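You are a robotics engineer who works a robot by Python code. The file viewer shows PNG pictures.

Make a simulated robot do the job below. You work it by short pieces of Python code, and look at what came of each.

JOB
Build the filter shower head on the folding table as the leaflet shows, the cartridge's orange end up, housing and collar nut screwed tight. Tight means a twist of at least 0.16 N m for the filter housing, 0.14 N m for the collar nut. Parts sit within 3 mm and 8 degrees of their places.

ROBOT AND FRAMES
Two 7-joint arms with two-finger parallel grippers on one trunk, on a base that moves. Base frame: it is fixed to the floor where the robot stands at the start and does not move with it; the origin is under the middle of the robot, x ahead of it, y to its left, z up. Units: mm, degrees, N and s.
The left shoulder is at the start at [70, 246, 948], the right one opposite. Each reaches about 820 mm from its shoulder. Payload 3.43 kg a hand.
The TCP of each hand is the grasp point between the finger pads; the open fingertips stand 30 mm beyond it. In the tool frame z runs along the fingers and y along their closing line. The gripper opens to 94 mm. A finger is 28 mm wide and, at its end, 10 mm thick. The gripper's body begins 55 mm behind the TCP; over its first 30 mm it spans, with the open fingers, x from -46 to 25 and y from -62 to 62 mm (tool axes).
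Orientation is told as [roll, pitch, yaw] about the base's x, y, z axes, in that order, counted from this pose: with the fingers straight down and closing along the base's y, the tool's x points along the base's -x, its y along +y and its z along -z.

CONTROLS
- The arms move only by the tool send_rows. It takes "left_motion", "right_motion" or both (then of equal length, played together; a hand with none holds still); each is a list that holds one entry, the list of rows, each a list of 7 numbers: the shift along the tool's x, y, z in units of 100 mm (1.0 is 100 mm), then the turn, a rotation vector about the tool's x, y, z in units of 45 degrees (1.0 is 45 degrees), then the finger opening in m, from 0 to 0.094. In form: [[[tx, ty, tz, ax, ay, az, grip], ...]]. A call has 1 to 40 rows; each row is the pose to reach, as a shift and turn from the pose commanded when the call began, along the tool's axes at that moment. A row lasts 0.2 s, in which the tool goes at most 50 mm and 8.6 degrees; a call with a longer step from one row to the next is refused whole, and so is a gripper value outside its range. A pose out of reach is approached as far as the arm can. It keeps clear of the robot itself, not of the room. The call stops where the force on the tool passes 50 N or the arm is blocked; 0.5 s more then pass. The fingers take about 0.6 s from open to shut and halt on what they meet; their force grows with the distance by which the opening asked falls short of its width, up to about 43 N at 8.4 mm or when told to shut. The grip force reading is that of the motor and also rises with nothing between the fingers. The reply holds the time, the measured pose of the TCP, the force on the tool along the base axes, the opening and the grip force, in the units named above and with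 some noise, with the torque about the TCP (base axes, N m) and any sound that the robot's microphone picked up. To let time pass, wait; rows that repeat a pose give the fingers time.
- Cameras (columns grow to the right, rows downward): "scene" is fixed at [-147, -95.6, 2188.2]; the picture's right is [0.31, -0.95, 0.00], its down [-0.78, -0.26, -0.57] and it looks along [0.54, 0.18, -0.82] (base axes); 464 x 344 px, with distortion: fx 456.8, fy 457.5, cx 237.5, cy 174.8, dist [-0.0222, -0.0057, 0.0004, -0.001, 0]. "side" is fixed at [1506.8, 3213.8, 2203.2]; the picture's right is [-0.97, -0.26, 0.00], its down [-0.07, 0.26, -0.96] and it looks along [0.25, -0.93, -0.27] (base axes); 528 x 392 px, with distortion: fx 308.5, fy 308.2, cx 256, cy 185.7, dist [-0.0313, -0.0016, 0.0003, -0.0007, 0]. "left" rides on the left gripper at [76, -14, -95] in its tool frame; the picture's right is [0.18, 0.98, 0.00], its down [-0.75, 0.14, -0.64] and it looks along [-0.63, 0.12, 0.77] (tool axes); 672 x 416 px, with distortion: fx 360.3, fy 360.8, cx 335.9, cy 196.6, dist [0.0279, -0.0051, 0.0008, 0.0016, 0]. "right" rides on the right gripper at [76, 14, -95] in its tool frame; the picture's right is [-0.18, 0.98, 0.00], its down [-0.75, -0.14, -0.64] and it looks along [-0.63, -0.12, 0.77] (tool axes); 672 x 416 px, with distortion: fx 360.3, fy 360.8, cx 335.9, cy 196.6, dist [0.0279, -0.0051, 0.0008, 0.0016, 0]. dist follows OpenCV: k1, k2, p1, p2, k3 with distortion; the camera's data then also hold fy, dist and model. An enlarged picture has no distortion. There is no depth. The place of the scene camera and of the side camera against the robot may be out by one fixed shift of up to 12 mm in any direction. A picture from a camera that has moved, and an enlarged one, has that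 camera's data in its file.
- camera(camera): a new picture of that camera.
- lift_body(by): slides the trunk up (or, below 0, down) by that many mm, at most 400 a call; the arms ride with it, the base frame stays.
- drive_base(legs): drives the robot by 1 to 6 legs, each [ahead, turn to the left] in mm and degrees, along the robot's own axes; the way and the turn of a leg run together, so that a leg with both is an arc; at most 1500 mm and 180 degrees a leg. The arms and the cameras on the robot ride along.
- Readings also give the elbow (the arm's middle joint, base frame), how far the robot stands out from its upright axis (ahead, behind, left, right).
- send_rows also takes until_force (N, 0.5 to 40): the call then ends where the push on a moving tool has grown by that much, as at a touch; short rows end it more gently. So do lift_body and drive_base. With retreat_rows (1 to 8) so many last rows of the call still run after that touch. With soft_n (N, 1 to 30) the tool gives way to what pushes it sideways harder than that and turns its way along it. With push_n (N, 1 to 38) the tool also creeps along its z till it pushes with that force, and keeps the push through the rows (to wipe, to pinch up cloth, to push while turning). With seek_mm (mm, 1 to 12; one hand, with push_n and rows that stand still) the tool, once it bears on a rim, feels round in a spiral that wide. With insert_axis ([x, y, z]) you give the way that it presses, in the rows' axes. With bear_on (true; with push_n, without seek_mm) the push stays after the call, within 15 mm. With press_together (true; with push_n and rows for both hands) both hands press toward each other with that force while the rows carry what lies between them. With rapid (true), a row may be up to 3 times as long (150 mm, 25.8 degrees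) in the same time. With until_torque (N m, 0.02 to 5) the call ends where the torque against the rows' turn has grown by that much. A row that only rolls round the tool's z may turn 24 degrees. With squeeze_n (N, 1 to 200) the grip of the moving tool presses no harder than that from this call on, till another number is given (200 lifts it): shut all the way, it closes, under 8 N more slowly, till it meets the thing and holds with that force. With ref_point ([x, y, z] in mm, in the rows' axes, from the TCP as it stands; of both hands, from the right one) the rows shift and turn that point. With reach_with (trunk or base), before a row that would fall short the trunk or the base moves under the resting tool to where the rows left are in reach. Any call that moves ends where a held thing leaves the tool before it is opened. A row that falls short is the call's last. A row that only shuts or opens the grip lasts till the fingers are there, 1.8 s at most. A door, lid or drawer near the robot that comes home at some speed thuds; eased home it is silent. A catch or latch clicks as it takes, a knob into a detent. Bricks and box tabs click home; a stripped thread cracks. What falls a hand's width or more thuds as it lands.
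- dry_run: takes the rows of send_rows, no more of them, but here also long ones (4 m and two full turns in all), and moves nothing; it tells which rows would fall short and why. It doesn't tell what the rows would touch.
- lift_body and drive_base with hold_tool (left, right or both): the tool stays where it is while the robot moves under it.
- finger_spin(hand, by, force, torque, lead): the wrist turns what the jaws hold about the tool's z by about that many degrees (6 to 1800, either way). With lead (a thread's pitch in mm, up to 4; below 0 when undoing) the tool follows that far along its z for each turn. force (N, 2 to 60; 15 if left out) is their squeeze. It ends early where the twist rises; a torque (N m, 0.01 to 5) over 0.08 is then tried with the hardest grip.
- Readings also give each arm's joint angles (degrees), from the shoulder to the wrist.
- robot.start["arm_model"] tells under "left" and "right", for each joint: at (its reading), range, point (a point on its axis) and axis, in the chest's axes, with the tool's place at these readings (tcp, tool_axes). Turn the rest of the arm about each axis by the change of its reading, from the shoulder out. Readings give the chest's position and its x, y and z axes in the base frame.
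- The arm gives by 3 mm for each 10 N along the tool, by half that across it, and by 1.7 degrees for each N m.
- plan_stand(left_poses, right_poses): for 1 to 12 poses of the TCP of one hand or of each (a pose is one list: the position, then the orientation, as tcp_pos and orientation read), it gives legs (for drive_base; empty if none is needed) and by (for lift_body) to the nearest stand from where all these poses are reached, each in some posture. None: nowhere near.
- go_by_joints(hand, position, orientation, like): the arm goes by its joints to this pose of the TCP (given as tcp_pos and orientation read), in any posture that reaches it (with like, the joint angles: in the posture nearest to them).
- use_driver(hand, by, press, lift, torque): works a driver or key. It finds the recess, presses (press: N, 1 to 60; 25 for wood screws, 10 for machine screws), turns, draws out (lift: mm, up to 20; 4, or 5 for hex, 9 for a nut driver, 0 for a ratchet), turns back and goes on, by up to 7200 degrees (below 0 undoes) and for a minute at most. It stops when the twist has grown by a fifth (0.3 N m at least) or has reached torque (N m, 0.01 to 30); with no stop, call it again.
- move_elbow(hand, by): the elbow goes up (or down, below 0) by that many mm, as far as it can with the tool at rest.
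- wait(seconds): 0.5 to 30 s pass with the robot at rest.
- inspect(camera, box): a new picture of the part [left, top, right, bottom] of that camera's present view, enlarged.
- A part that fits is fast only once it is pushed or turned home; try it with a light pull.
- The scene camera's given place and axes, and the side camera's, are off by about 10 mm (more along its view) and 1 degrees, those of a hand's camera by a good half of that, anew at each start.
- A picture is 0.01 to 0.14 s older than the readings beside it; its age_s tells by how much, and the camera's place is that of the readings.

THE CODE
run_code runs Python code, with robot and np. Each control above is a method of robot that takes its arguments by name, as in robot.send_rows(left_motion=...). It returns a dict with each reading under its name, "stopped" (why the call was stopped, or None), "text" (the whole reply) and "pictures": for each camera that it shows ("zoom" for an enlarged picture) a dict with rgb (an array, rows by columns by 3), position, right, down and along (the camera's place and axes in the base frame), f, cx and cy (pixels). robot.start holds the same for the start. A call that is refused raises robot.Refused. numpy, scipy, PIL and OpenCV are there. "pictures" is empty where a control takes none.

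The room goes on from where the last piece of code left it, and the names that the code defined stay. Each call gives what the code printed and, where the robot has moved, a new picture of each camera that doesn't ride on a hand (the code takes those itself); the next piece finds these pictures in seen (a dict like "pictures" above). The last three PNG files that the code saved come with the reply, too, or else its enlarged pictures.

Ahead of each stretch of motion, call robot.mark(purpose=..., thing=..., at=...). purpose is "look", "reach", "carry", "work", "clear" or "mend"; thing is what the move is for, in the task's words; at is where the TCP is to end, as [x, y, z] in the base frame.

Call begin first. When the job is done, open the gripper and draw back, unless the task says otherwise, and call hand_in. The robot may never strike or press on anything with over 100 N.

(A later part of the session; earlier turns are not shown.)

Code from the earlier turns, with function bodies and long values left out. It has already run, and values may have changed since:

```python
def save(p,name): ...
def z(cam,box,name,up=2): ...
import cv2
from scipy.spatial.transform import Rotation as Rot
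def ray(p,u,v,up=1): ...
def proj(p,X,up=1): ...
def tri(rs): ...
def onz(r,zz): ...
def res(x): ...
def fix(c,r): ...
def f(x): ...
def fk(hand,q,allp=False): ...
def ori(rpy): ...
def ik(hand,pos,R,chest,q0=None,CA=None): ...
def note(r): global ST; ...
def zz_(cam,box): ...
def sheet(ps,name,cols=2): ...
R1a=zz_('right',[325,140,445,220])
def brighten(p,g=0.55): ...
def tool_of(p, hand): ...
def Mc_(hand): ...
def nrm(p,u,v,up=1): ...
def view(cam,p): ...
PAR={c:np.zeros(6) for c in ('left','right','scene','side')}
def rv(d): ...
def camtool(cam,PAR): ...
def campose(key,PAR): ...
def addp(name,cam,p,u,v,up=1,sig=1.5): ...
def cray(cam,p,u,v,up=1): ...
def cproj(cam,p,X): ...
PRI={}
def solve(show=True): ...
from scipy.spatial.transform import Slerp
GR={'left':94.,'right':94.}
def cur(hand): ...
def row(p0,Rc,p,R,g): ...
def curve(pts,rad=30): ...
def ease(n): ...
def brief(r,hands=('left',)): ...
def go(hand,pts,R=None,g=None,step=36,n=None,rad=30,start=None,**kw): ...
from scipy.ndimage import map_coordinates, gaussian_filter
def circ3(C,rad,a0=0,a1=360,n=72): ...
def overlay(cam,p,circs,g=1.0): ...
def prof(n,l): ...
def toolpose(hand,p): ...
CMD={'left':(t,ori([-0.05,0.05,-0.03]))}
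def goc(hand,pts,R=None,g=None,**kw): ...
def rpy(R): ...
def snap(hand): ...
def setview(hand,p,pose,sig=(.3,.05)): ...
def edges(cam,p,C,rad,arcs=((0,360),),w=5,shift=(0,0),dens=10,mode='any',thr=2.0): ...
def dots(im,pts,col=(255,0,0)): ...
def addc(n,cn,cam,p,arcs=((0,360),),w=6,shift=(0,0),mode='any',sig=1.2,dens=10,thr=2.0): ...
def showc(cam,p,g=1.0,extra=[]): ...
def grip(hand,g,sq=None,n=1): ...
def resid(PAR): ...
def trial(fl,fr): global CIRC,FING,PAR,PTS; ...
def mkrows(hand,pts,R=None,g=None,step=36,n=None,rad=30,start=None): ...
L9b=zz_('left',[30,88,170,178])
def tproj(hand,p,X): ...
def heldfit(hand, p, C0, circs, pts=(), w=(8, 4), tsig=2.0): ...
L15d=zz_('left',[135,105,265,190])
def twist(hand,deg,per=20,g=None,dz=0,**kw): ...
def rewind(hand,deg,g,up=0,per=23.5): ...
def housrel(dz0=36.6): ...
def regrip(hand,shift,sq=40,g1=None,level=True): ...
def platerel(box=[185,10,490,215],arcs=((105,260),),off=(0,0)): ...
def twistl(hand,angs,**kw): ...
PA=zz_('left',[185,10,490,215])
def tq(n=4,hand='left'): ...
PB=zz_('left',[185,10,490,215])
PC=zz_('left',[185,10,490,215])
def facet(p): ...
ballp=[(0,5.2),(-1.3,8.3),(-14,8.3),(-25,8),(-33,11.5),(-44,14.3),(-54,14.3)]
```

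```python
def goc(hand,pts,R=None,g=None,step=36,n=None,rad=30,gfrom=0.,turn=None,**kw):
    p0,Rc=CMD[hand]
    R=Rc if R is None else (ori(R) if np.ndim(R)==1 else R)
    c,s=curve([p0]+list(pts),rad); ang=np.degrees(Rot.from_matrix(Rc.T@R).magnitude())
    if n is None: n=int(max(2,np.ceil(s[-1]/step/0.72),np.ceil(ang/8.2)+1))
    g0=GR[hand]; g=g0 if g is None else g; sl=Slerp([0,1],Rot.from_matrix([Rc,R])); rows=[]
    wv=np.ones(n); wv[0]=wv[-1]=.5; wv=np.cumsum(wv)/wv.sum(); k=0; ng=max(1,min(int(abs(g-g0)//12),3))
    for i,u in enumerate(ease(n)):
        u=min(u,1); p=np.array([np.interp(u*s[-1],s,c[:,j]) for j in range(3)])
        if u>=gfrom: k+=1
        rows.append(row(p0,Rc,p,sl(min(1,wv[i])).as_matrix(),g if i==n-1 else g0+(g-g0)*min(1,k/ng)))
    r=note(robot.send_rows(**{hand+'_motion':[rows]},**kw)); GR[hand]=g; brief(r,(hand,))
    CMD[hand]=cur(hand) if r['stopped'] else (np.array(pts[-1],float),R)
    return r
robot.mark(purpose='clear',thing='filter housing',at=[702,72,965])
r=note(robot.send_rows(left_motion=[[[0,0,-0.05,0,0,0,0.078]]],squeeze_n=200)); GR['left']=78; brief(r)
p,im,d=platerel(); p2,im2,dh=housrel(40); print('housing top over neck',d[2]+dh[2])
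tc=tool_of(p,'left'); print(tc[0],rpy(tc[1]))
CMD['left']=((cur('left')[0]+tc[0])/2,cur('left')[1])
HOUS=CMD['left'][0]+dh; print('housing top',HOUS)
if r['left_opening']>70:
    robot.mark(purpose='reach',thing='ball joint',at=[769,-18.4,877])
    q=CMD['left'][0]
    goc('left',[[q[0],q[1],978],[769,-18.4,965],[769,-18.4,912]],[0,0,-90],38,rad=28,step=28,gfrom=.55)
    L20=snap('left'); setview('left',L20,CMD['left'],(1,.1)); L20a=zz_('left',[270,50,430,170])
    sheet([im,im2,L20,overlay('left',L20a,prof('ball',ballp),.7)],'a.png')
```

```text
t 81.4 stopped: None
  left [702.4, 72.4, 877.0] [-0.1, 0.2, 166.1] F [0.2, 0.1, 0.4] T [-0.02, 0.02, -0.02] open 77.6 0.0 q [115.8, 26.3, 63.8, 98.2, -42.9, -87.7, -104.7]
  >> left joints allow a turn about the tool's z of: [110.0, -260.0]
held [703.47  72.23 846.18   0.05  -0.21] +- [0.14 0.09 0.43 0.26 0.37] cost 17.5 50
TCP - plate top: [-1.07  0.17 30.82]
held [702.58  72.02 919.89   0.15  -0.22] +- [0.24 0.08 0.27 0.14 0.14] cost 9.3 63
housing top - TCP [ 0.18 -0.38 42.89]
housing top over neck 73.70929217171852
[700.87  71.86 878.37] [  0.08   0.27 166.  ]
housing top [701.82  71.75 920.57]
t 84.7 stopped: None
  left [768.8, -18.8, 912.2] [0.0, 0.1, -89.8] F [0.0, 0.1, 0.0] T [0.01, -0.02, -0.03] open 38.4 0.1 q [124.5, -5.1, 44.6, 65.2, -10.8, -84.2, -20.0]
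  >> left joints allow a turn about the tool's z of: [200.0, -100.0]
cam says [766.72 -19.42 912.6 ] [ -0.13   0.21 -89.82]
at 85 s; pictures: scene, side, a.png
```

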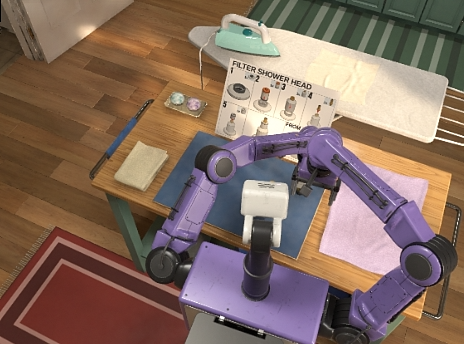

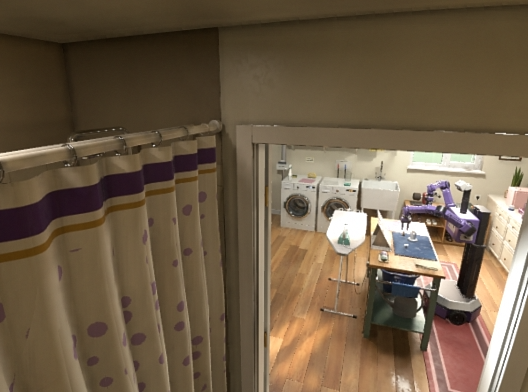

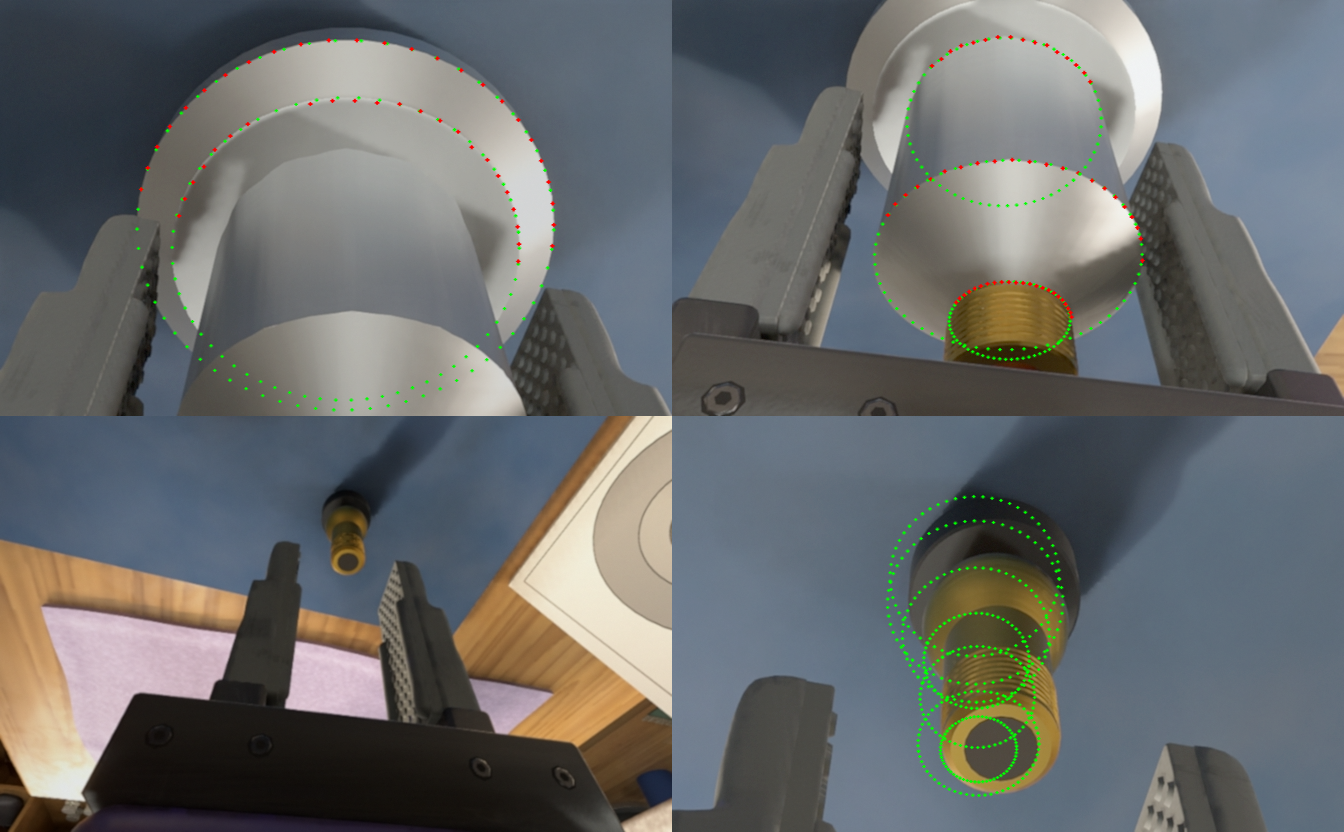

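```python
PAR['Cb_dark']=np.array([0,5.05]); PAR['Cb_top']=np.array([-1.3,8.1]); PAR['Cb_neck']=np.array([-26,7.9]); PRI['Cb_dark']=([0,5],[.05,1])
for it in range(2):
    for cam,p,a in (('left',L9b,-50),('left',L15d,-25),('right',R1a,10)):
        addc('ball','b_dark',cam,p,((0,360),),4,mode='out+',dens=20); addc('ball','b_top',cam,p,((a-70,a+70),),4,dens=15); addc('ball','b_neck',cam,p,((a+120,a+240),),5,mode='out+',dens=15)
    s=solve(False)
print(PAR['Pball'],PAR['Cb_dark'],PAR['Cb_top'],PAR['Cb_neck'])
def ballrel(p,u,v,ztop,tsig=.3):
    t,R=toolpose('left',p); yw=rpy(R)[2]; C0=onz(cray('left',p,u,v),ztop)
    x,Rr,im=heldfit('left',p,C0,[(*PAR['Cb_dark'],((0,360),),'out+'),(*PAR['Cb_top'],((yw-55,yw+80),),'any'),(*PAR['Cb_neck'],((yw+135,yw+250),),'out+')],w=(6,4),tsig=tsig)
    print('by height',C0-t,'by fit',x[:3]-t); return x,Rr,im,C0-t
x,Rr,im,rel=ballrel(L20a,1002-672,747-416,867.9)
t,R=CMD['left']; tgt=t[:2]+rel[:2]+(R@[0,.45,0])[:2]; print(tgt)
goc('left',[[*tgt,903],[*tgt,876.5]],ori([0,0,-90]),None,rad=8,step=12)
L21=snap('left'); L21a=zz_('left',[255,75,445,215]); setview('left',L21a,CMD['left'],(1,.1))
u,v=cproj('left',L21a,np.r_[t[:2]+rel[:2],867.9])[0]; print(u,v)
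x,Rr,im2,rel2=ballrel(L21a,u,v,867.9); sheet([im,im2],'a.png')
```

```text
[769.04 -18.39 867.91] [0.01 5.05] [-1.28  7.92] [-27.05   7.94]
held [771.76 -16.89 869.28  -0.1   -0.06] +- [0.06 0.2  0.33 0.15 0.15] cost 4.4 103
by height [  3.11   1.   -44.1 ] by fit [  2.76   1.51 -42.72]
[772.56 -17.4 ]
t 86.0 stopped: None
  left [771.6, -17.7, 876.9] [-0.2, 0.1, -89.9] F [-0.8, -0.8, -0.4] T [0.03, -0.02, -0.03] open 38.4 0.0 q [121.4, -5.8, 42.8, 65.5, -13.3, -79.8, -21.7]
  >> left joints allow a turn about the tool's z of: [180.0, -100.0]
cam says [771.15 -17.59 876.99] [ -0.09   0.29 -89.92]
310.7642118667587 352.3680469665784
held [772.4  -17.   868.43  -0.18  -0.08] +- [0.05 0.19 0.23 0.16 0.15] cost 4.1 103
by height [-0.45  0.   -8.6 ] by fit [-0.15  0.39 -8.07]
at 86 s; pictures: scene, side, a.png
```

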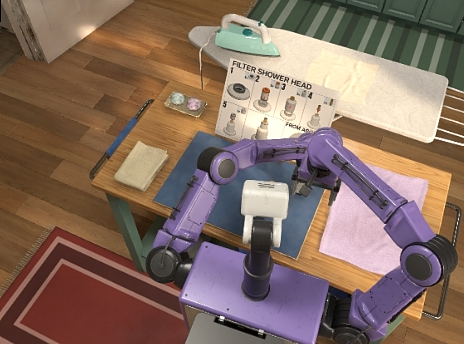

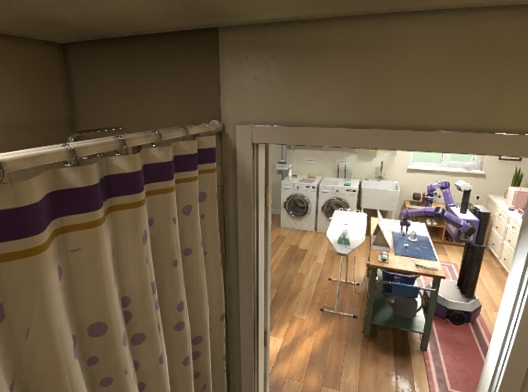

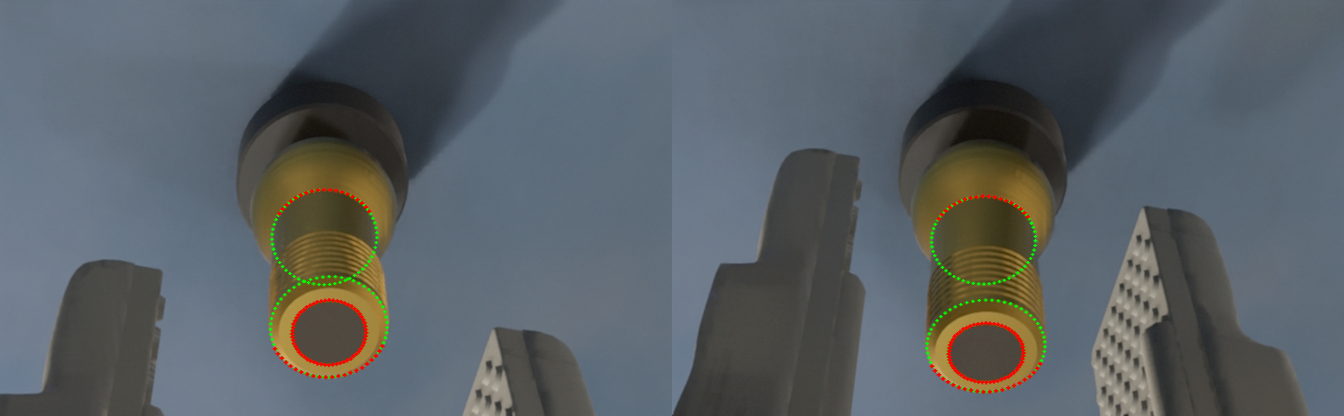

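```python
r=grip('left',0,32)
L22a=zz_('left',[255,75,445,215])
if 12<r['left_opening']<18 and r['left_finger_force']>18:
    robot.mark(purpose='carry',thing='ball joint',at=[702,72,972])
    q=CMD['left'][0]
    r=goc('left',[q+[0,0,22]],None,None,n=4)
    L23a=zz_('left',[255,45,445,215]); sheet([L22a,L23a],'a.png'); z('side',[396,222,426,245],'b.png')
```

```text
t 87.6 stopped: None
  left [771.8, -17.4, 876.9] [0.0, -0.4, -89.9] F [0.4, -0.1, 1.2] T [0.03, 0.02, 0.0] open 14.8 24.7 q [121.5, -5.5, 42.9, 65.8, -13.5, -79.2, -22.0]
  >> left_mean force: [-0.1, 0.11, 0.05]
  >> right_mean force: [-0.13, -0.02, -0.02]
  >> left joints allow a turn about the tool's z of: [180.0, -100.0]
t 88.9 stopped: None
  left [770.9, -16.1, 896.6] [-0.1, -0.2, -89.8] F [-0.8, -0.1, -0.2] T [0.01, -0.01, -0.03] open 14.8 25.4 q [123.3, -5.1, 43.6, 65.3, -11.6, -81.9, -21.5]
  >> left joints allow a turn about the tool's z of: [200.0, -100.0]
at 89 s; pictures: scene, side, a.png, b.png
```

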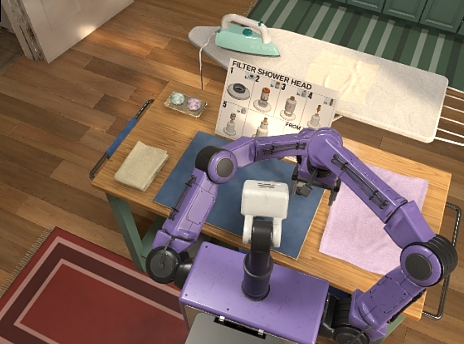

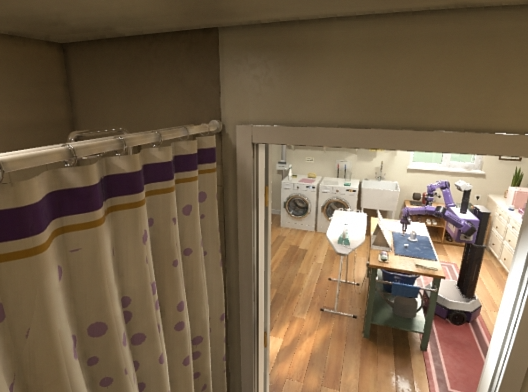

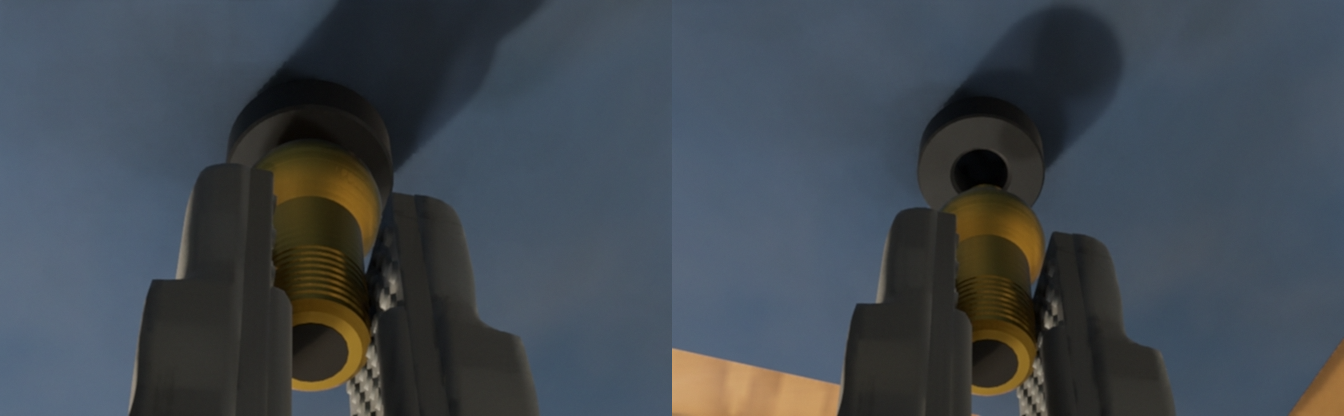

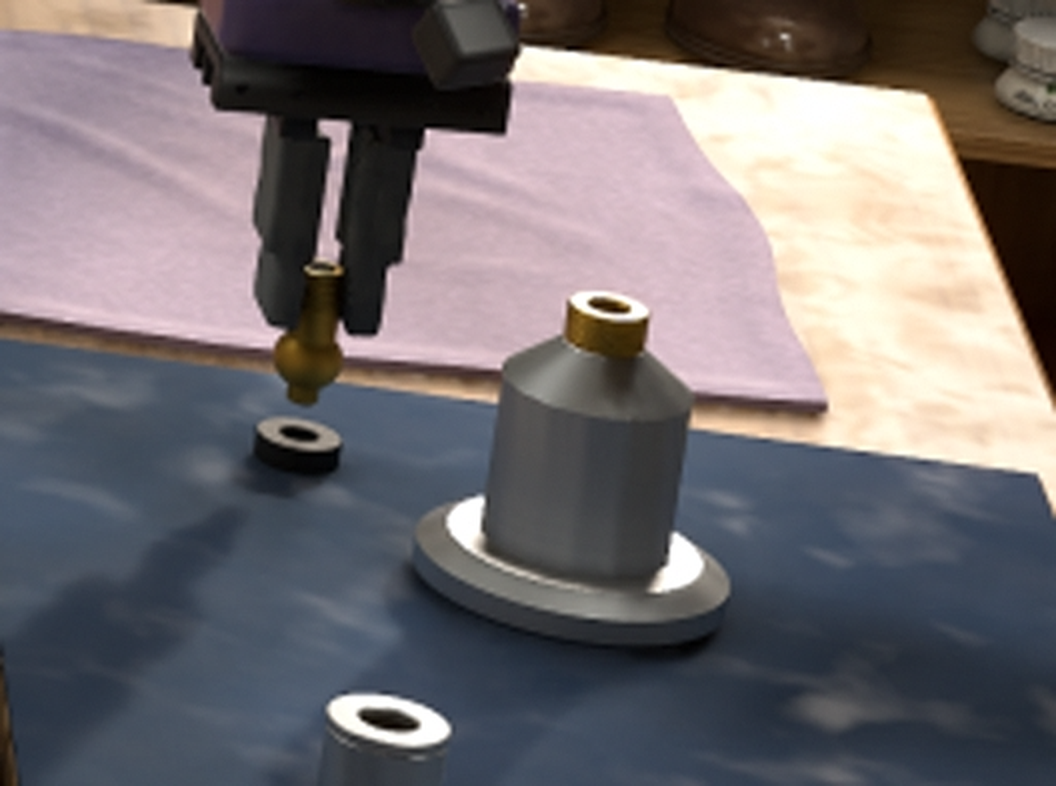

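```python
q=CMD['left'][0]
r=goc('left',[[q[0]-4,q[1]+5,1008],[702.3,72.2,1000]],[0,0,-30],None,rad=40,step=28)
L24=snap('left'); L24a=zz_('left',[255,55,445,215]); L24b=zz_('left',[285,55,415,140]); L24c=zz_('left',[265,0,445,110])
setview('left',L24a,CMD['left'],(1,.1))
sheet([L24,L24a,overlay('left',L24b,[(np.array([701,71.7,919.7]),r_) for r_ in (6,12.3)]),L24c],'a.png'); z('side',[396,218,426,241],'b.png')
```

```text
t 91.6 stopped: None
  left [702.9, 74.7, 999.1] [-0.2, 0.1, -29.8] F [-0.4, -0.1, -0.4] T [0.01, 0.01, -0.01] open 14.8 25.2 q [152.8, 4.0, 32.0, 91.8, 4.3, -79.9, 28.0]
  >> left joints allow a turn about the tool's z of: [280.0, -110.0]
cam says [702.2   73.96 998.4 ] [ -0.15   0.2  -29.78]
at 92 s; pictures: scene, side, a.png, b.png
```

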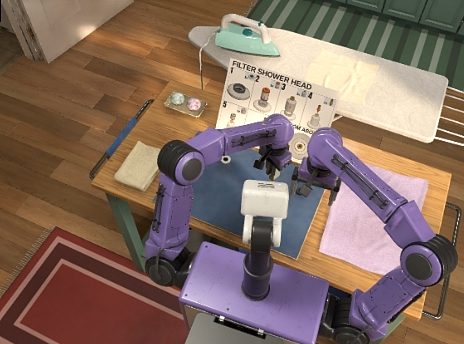

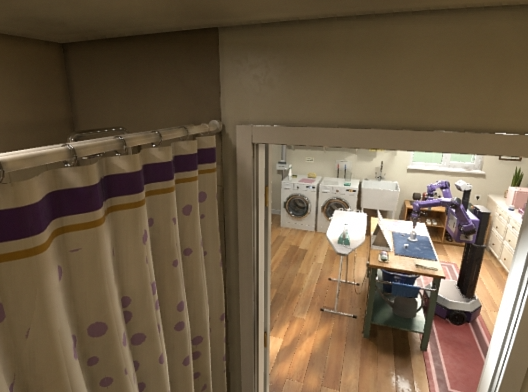

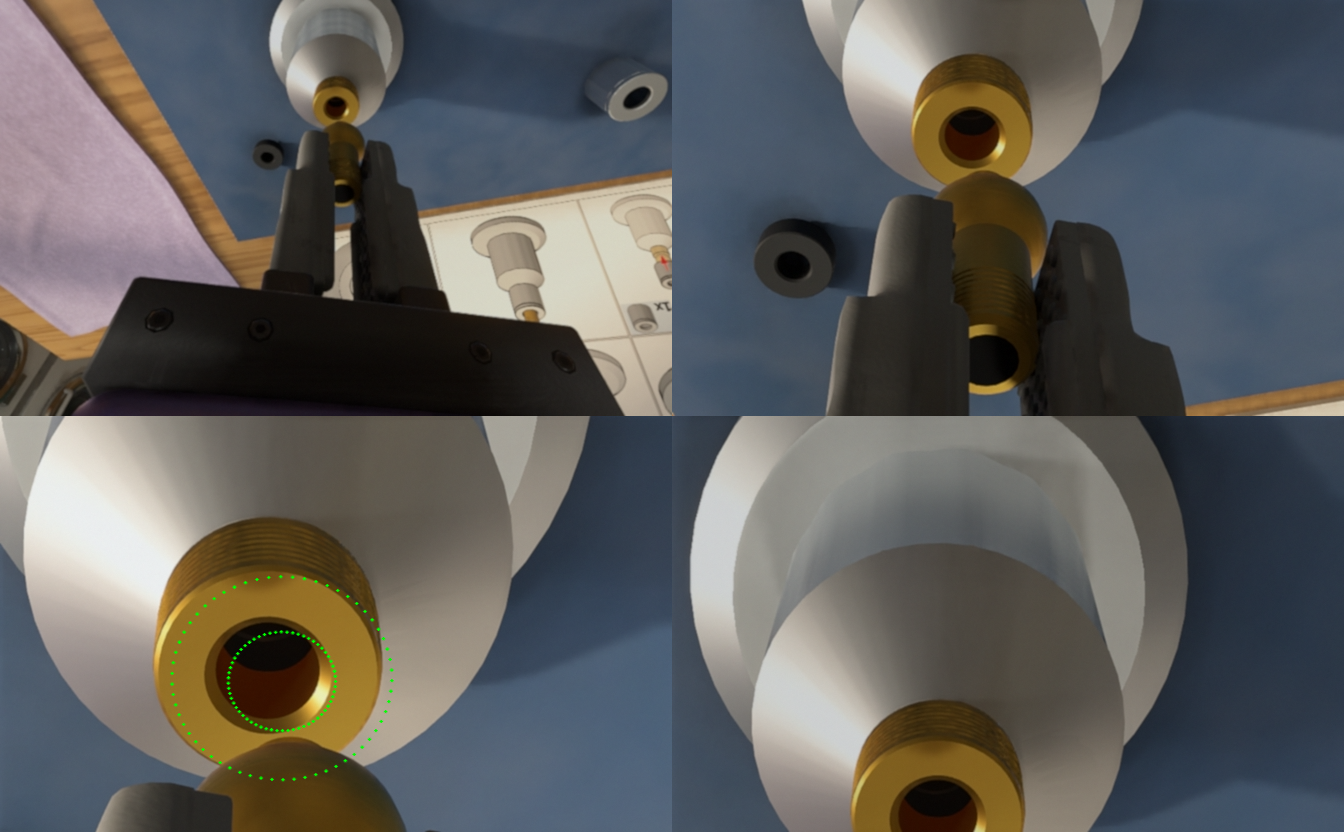

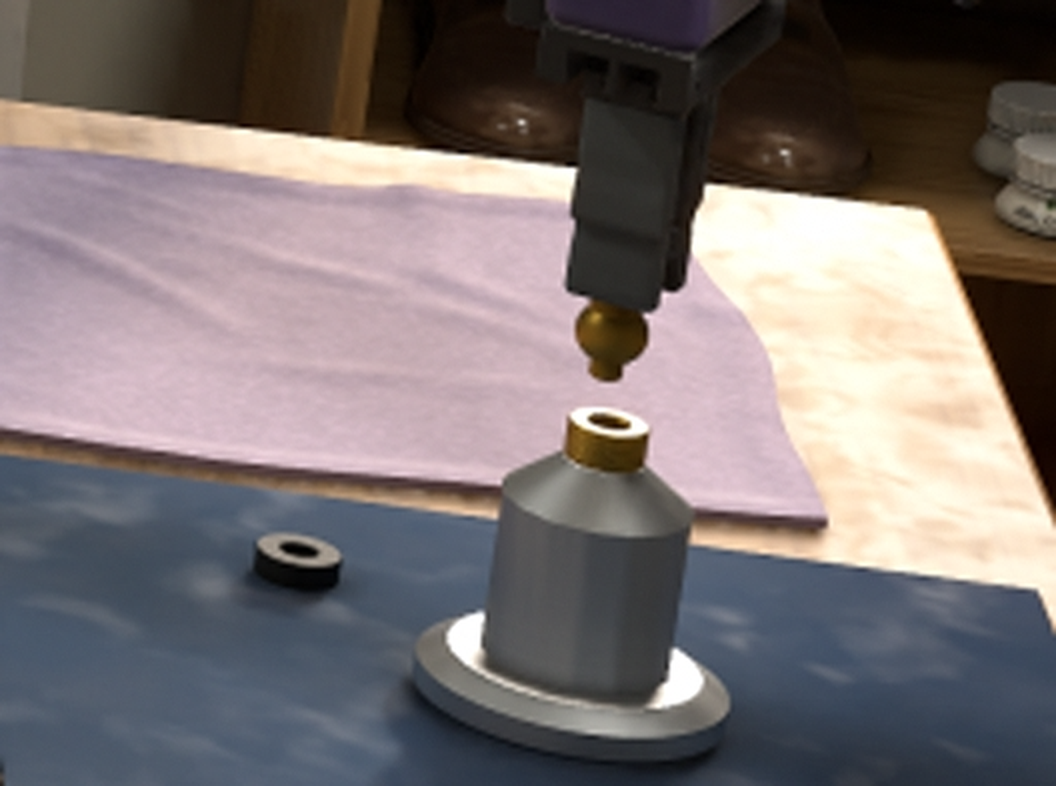

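```python
t,R=toolpose('left',L24a); yw=-30
sh=lambda *ab:tuple((a+yw,b+yw) for a,b in ab)
L24d=zz_('left',[235,0,445,130]); L24e=zz_('left',[270,115,420,210])
C0=onz(cray('left',L24b,269,674-416),919.7); print(C0)
HTOP=[(*PAR['Ch_top'],sh((-80,-35),(45,90)),'any'),(*PAR['Ch_br'],sh((120,250)),'out+'),(*PAR['Ch_sh'],sh((35,95),(140,230),(275,330)),'any'),(PAR['Cp_rim'][0]-73.8,PAR['Cp_rim'][1],sh((75,125),(245,295)),'out-')]
xh,Rh,im=heldfit('left',L24d,C0,HTOP,w=(6,4),tsig=.3); print('socket rel',xh[:3]-t)
xb,Rb,im2=heldfit('left',L24e,t+R@[0,-.45,8.1],[(*PAR['Cb_dark'],sh((-30,220)),'out+'),(*PAR['Cb_top'],sh((-15,50)),'out-'),(*PAR['Cb_neck'],sh((135,215)),'out+')],w=(6,4),tsig=1.)
peg=xb[:3]+Rb@[0,0,-53]-t; print('ball top rel',xb[:3]-t,'peg rel',peg)
for u,v in cproj('left',L24e,circ3(t+peg,5,n=24)): cv2.circle(im2,(int(u),int(v)),1,(0,0,255),-1)
sheet([im,im2,brighten(L24e,.6)],'a.png')
```

```text
[699.66  70.69 919.7 ]
held [698.54  70.84 922.06   0.2   -0.01] +- [0.09 0.06 0.2  0.07 0.1 ] cost 9.1 84
socket rel [ -3.76  -1.36 -77.94]
held [701.57  71.94 992.1    0.24  -0.23] +- [0.2  0.05 0.25 0.17 0.17] cost 4.7 63
ball top rel [-0.73 -0.26 -7.9 ] peg rel [ -0.52  -0.04 -60.9 ]
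at 92 s; pictures: a.png
```

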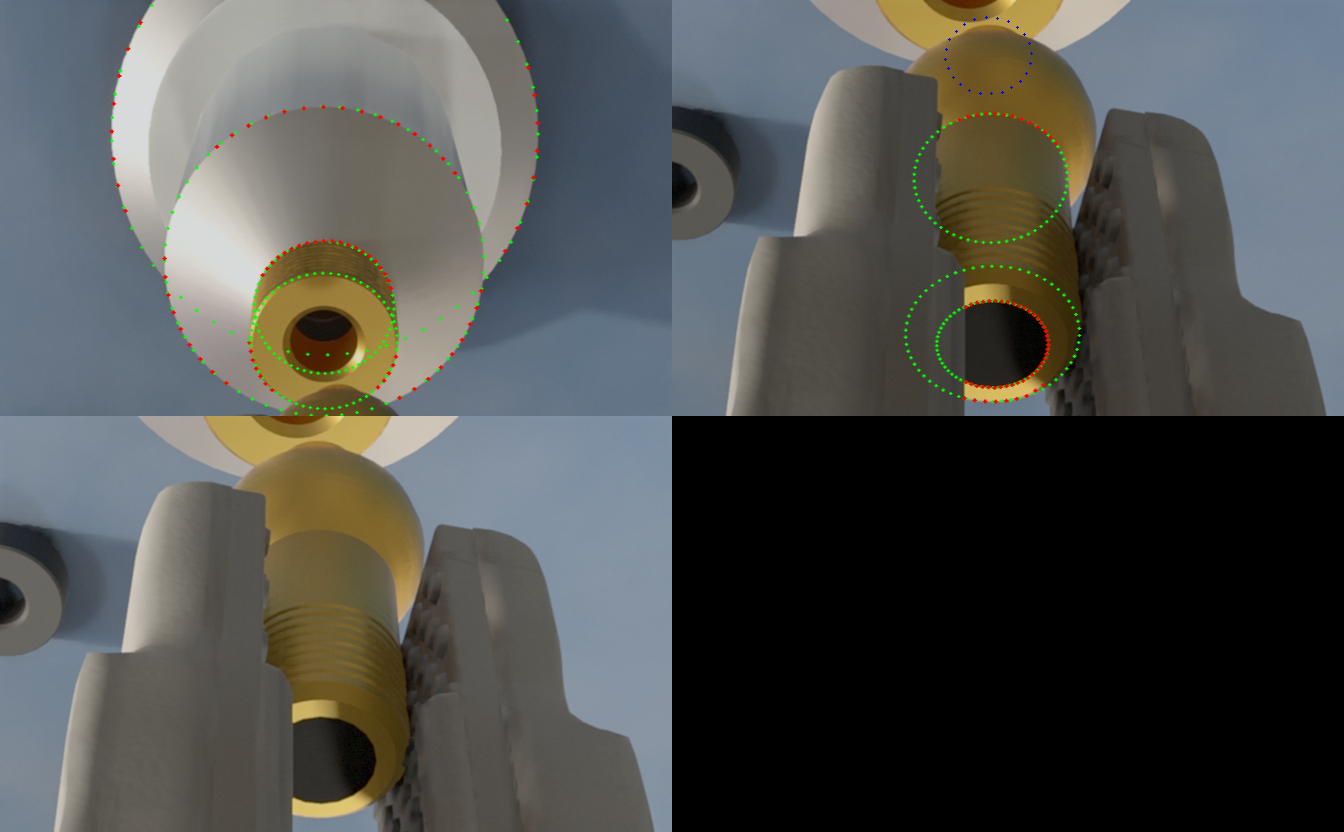

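```python
q=t+np.r_[(xh[:3]-t-peg)[:2],-14]
r=goc('left',[q],None,None,n=4)
L25d=zz_('left',[225,0,455,145]); setview('left',L25d,CMD['left'],(1,.1)); t=CMD['left'][0]
HT2=[(*PAR['Ch_top'],sh((-90,-65),(60,95)),'any'),(*PAR['Ch_br'],sh((120,250)),'out+'),(*PAR['Ch_sh'],sh((50,95),(140,230),(275,315)),'any'),(PAR['Cp_rim'][0]-73.8,PAR['Cp_rim'][1],sh((75,135),(235,295)),'out-')]
xh2,Rh,im=heldfit('left',L25d,xh[:3],HT2,w=(7,4),tsig=.3); print('socket - peg',xh2[:3]-t-peg)
sheet([im,L25d],'a.png'); z('side',[396,218,426,241],'b.png')
```

```text
t 92.7 stopped: None
  left [700.1, 70.4, 986.7] [-0.1, 0.1, -29.8] F [0.0, -0.9, -1.0] T [-0.01, -0.02, -0.01] open 14.8 25.0 q [152.4, 3.6, 31.9, 93.4, 3.3, -77.4, 27.6]
  >> left joints allow a turn about the tool's z of: [280.0, -100.0]
held [698.69  71.71 920.6    0.08   0.05] +- [0.1  0.06 0.22 0.06 0.1 ] cost 8.1 78
socket - peg [ 0.15  0.86 -4.5 ]
at 93 s; pictures: scene, side, a.png, b.png
```

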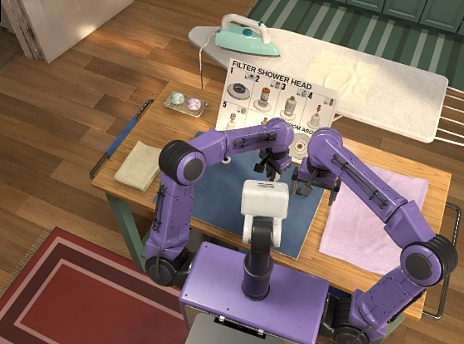

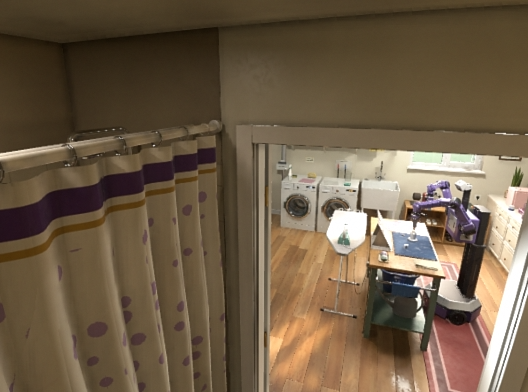

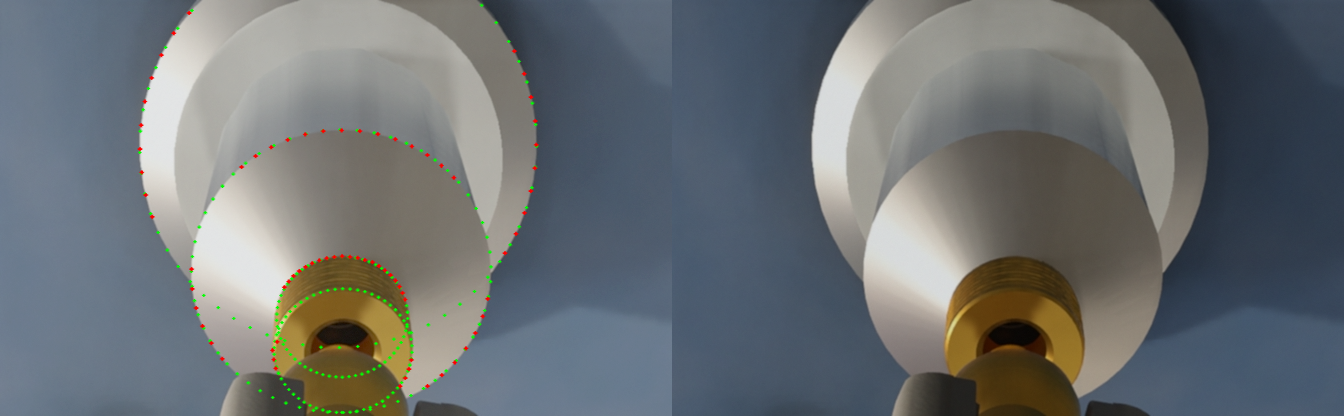

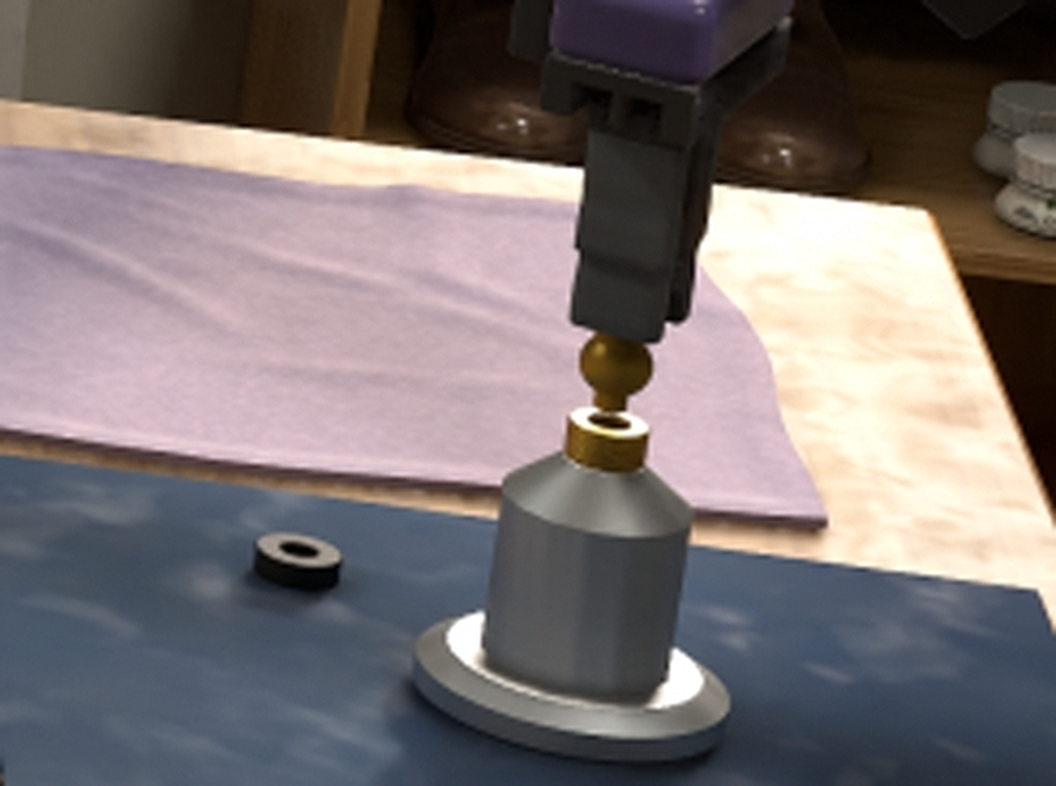

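```python
q=t+[0.15,0.7,0]
r=goc('left',[q+[0,0,-2],q+[0,0,-18]],None,None,n=11,rad=1.5,until_force=4)
L26d=zz_('left',[215,0,465,160]); setview('left',L26d,CMD['left'],(1,.1)); t=CMD['left'][0]
HT3=HT2[1:]
xh3,Rh,im=heldfit('left',L26d,t+[-.5,0,-52.4],HT3,w=(9,4),tsig=.3); print('socket - TCP',xh3[:3]-t)
L26e=zz_('left',[270,115,420,210])
xb,Rb,im2=heldfit('left',L26e,t+R@[0,-.45,8.1],[(*PAR['Cb_dark'],sh((-30,220)),'out+'),(*PAR['Cb_top'],sh((-15,50)),'out-'),(*PAR['Cb_neck'],sh((135,215)),'out+')],w=(6,4),tsig=1.)
print('ball top - socket',xb[:3]-xh3[:3])
sheet([im,im2],'a.png'); z('side',[396,218,426,241],'b.png')
```

```text
t 95.0 stopped: stopped in row 9 (left hand): the force on the tool changed by as much as was asked; the commanded pose now lies on the row's line, as far along as the tool got
  left [697.4, 71.9, 973.7] [-0.1, 0.1, -29.9] F [-0.9, -0.9, -0.7] T [0.0, 0.0, -0.01] open 14.8 26.2 q [151.8, 3.4, 31.5, 94.6, 2.2, -75.0, 27.0]
  >> left joints allow a turn about the tool's z of: [280.0, -100.0]
  >> stopped in row 9 (left hand): the force on the tool changed by as much as was asked; the commanded pose now lies on the row's line, as far along as the tool got
held [697.88  71.92 920.3    0.09   0.25] +- [0.12 0.08 0.24 0.07 0.11] cost 6.1 69
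socket - TCP [  0.48   0.02 -53.4 ]
held [696.81  71.6  965.61   0.18   0.  ] +- [0.2  0.05 0.25 0.17 0.17] cost 5.1 63
ball top - socket [-1.07 -0.32 45.31]
at 95 s; pictures: scene, side, a.png, b.png
```

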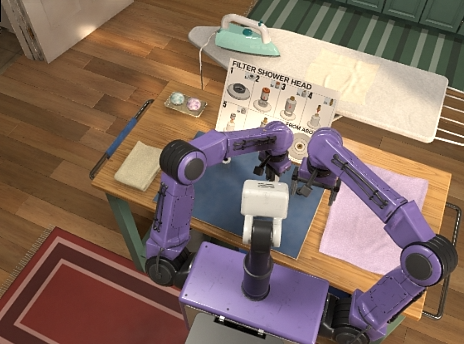

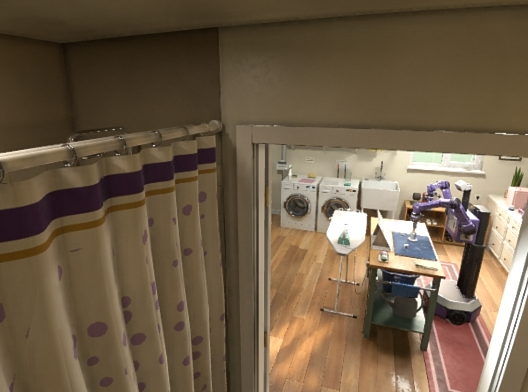

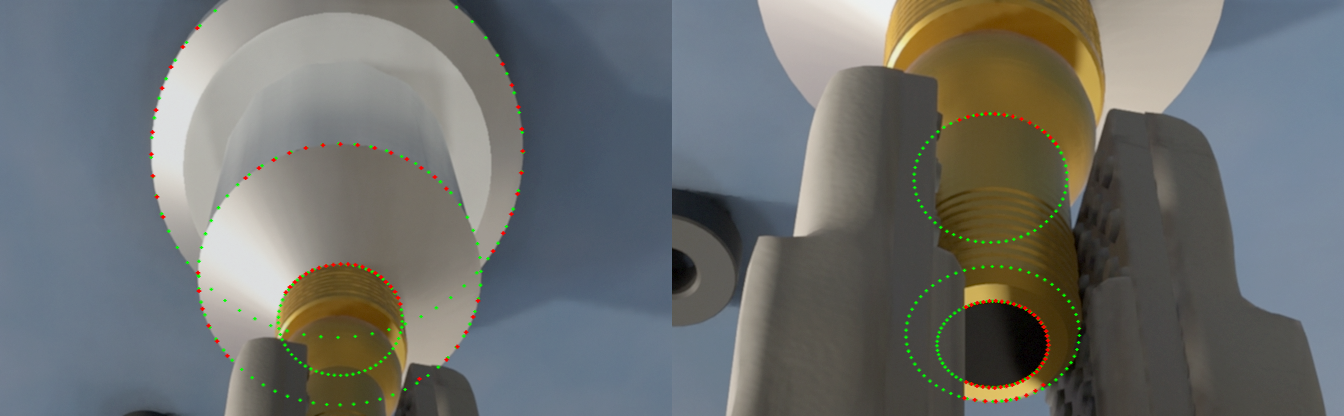

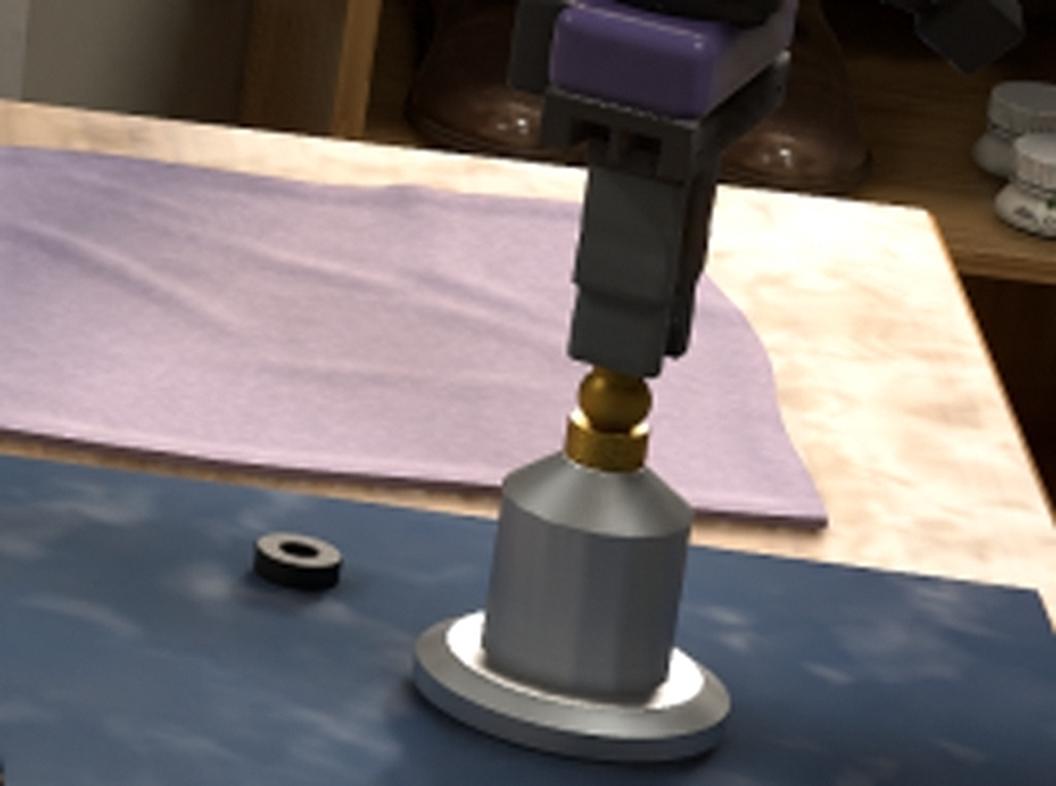

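```python
p0,Rc=cur('left'); rw=row(p0,Rc,p0+[0.9,0.2,-1.0],Rc,0)
r=note(robot.send_rows(left_motion=[[rw,rw]])); brief(r)
def seat():
    p=zz_('left',[215,0,465,160]); t,R=cur('left'); setview('left',p,(t,R),(1,.1))
    xh3,Rh,im=heldfit('left',p,t+[-.5,0,-52.6],HT3,w=(9,4),tsig=.3); print('socket - TCP',xh3[:3]-t)
    e=zz_('left',[270,115,420,210]); setview('left',e,(t,R),(1,.1))
    xb,Rb,im2=heldfit('left',e,t+R@[0,-.45,8.1],[(*PAR['Cb_dark'],sh((-30,220)),'out+'),(*PAR['Cb_top'],sh((-15,50)),'out-'),(*PAR['Cb_neck'],sh((135,215)),'out+')],w=(12,6,4),tsig=3.)
    print('ball top - socket',xb[:3]-xh3[:3]); return xh3,xb,im,im2
xh3,xb,im,im2=seat()
robot.mark(purpose='clear',thing='ball joint',at=[699,72,1010])
r=grip('left',40,200)
xh3,xb,im3,im4=seat()
sheet([im,im2,im3,im4],'a.png'); z('side',[396,218,426,241],'b.png')
```

```text
t 95.4 stopped: None
  left [699.2, 71.7, 974.8] [-0.1, 0.2, -29.9] F [-2.0, 0.4, 0.8] T [0.05, 0.06, 0.0] open 14.8 25.6 q [151.6, 3.2, 31.5, 94.2, 2.4, -75.3, 27.0]
  >> left joints allow a turn about the tool's z of: [280.0, -100.0]
held [698.8   72.14 921.48   0.04   0.23] +- [0.12 0.08 0.24 0.07 0.11] cost 4.9 68
socket - TCP [ -0.4    0.44 -53.32]
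held [698.62  71.4  966.68   0.23   0.08] +- [0.2  0.05 0.25 0.17 0.18] cost 5.1 63
ball top - socket [-0.18 -0.74 45.19]
t 96.0 stopped: None
  left [699.9, 71.7, 972.8] [0.0, 0.4, -29.9] F [0.4, 0.2, 0.1] T [-0.01, -0.01, 0.01] open 39.6 0.1 q [151.5, 3.2, 31.4, 94.2, 2.3, -75.2, 27.0]
  >> left_mean force: [-0.4, 0.26, 0.01]
  >> right_mean force: [0.12, -0.03, -0.13]
  >> left joints allow a turn about the tool's z of: [280.0, -100.0]
held [698.91  72.54 920.4    0.2    0.29] +- [0.12 0.07 0.24 0.07 0.11] cost 6.1 69
socket - TCP [ -0.99   0.84 -52.4 ]
held [698.8   71.85 965.75   0.31   0.06] +- [0.19 0.05 0.23 0.17 0.17] cost 2.7 66
ball top - socket [-0.11 -0.69 45.35]
at 96 s; pictures: scene, side, a.png, b.png
```

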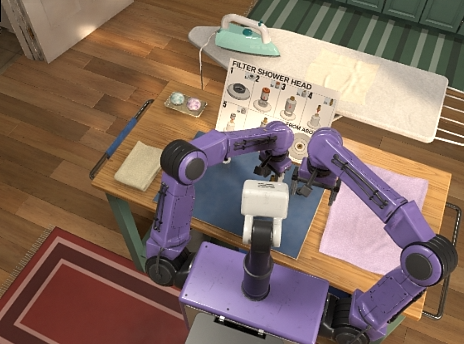

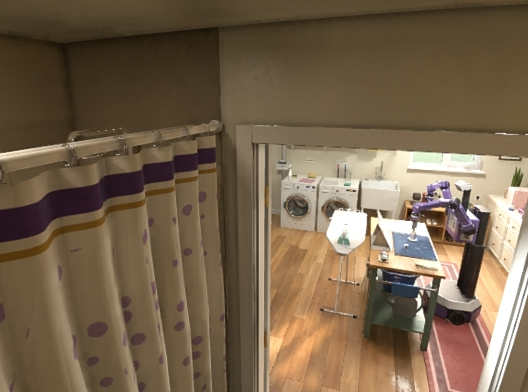

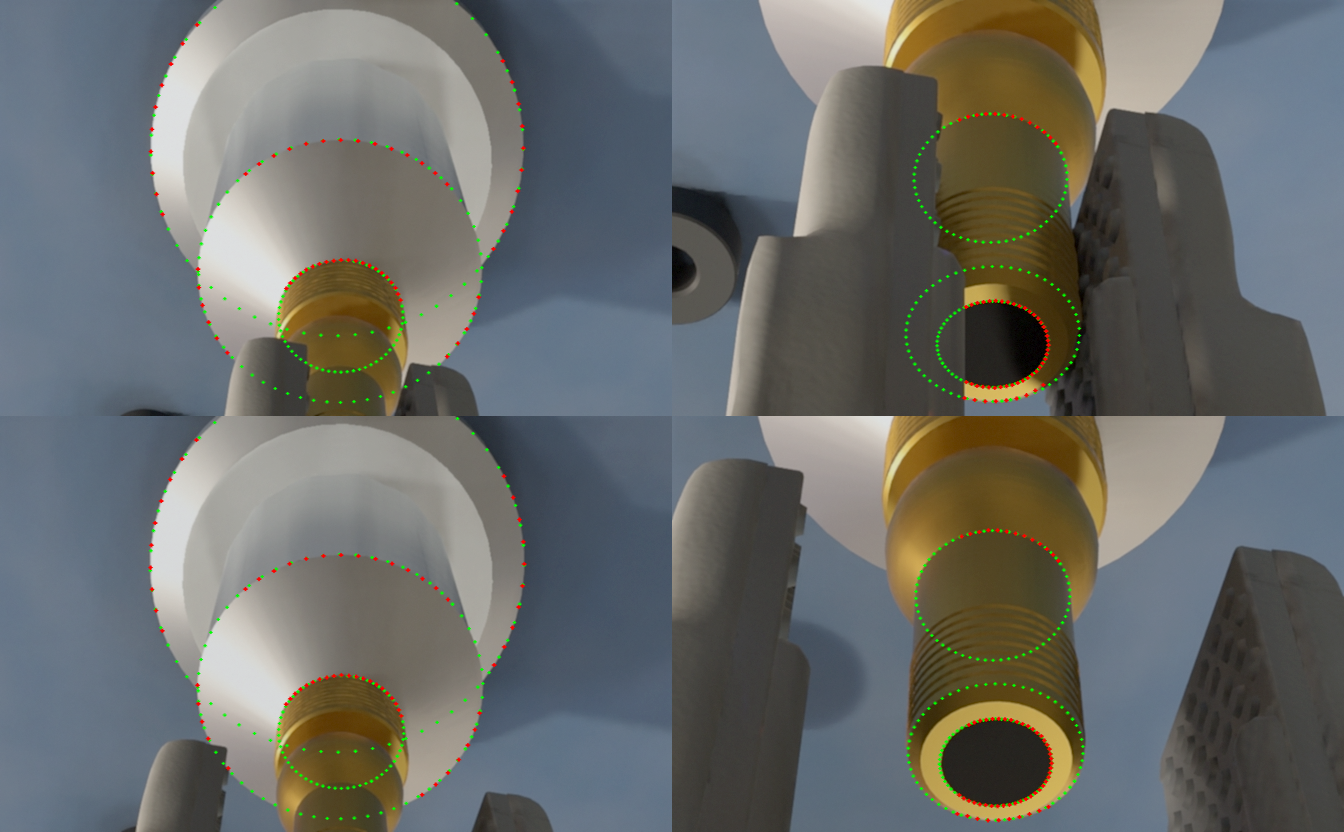

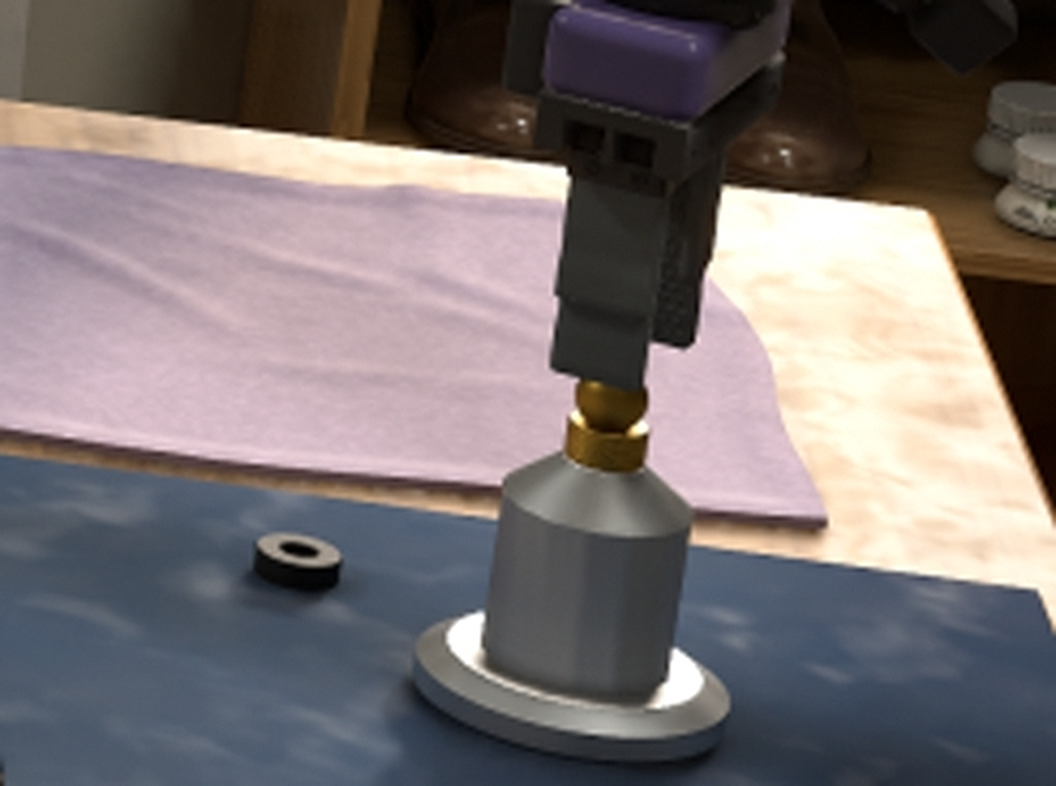

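```python
CMD['left']=(np.array([699.6,71.8,972.7]),ori([-0.05,0.25,-29.9]))
robot.mark(purpose='reach',thing='collar nut',at=[795,271,852])
r=goc('left',[[699.6,71.8,1030],[795.2,270.9,935],[795.2,270.9,895]],[0,0,30],58,rad=28,step=36,gfrom=.25)
L30=snap('left'); L30a=zz_('left',[250,45,450,185]); setview('left',L30a,CMD['left'],(1,.1))
sheet([L30,overlay('left',L30a,prof('nut',[(0,18.5),(0,9.8),(-34,18.4)]),.7)],'a.png'); z('side',[396,218,426,241],'b.png')
```

```text
t 99.4 stopped: None
  left [795.9, 270.9, 895.8] [-0.2, 0.0, 30.1] F [-0.1, -0.3, -0.9] T [-0.03, -0.01, 0.0] open 57.9 0.1 q [137.9, 8.3, 4.7, 80.4, 7.9, -68.2, 52.5]
  >> left joints allow a turn about the tool's z of: [270.0, -140.0]
cam says [794.85 270.69 896.92] [-0.21  0.17 30.11]
at 99 s; pictures: scene, side, a.png, b.png
```

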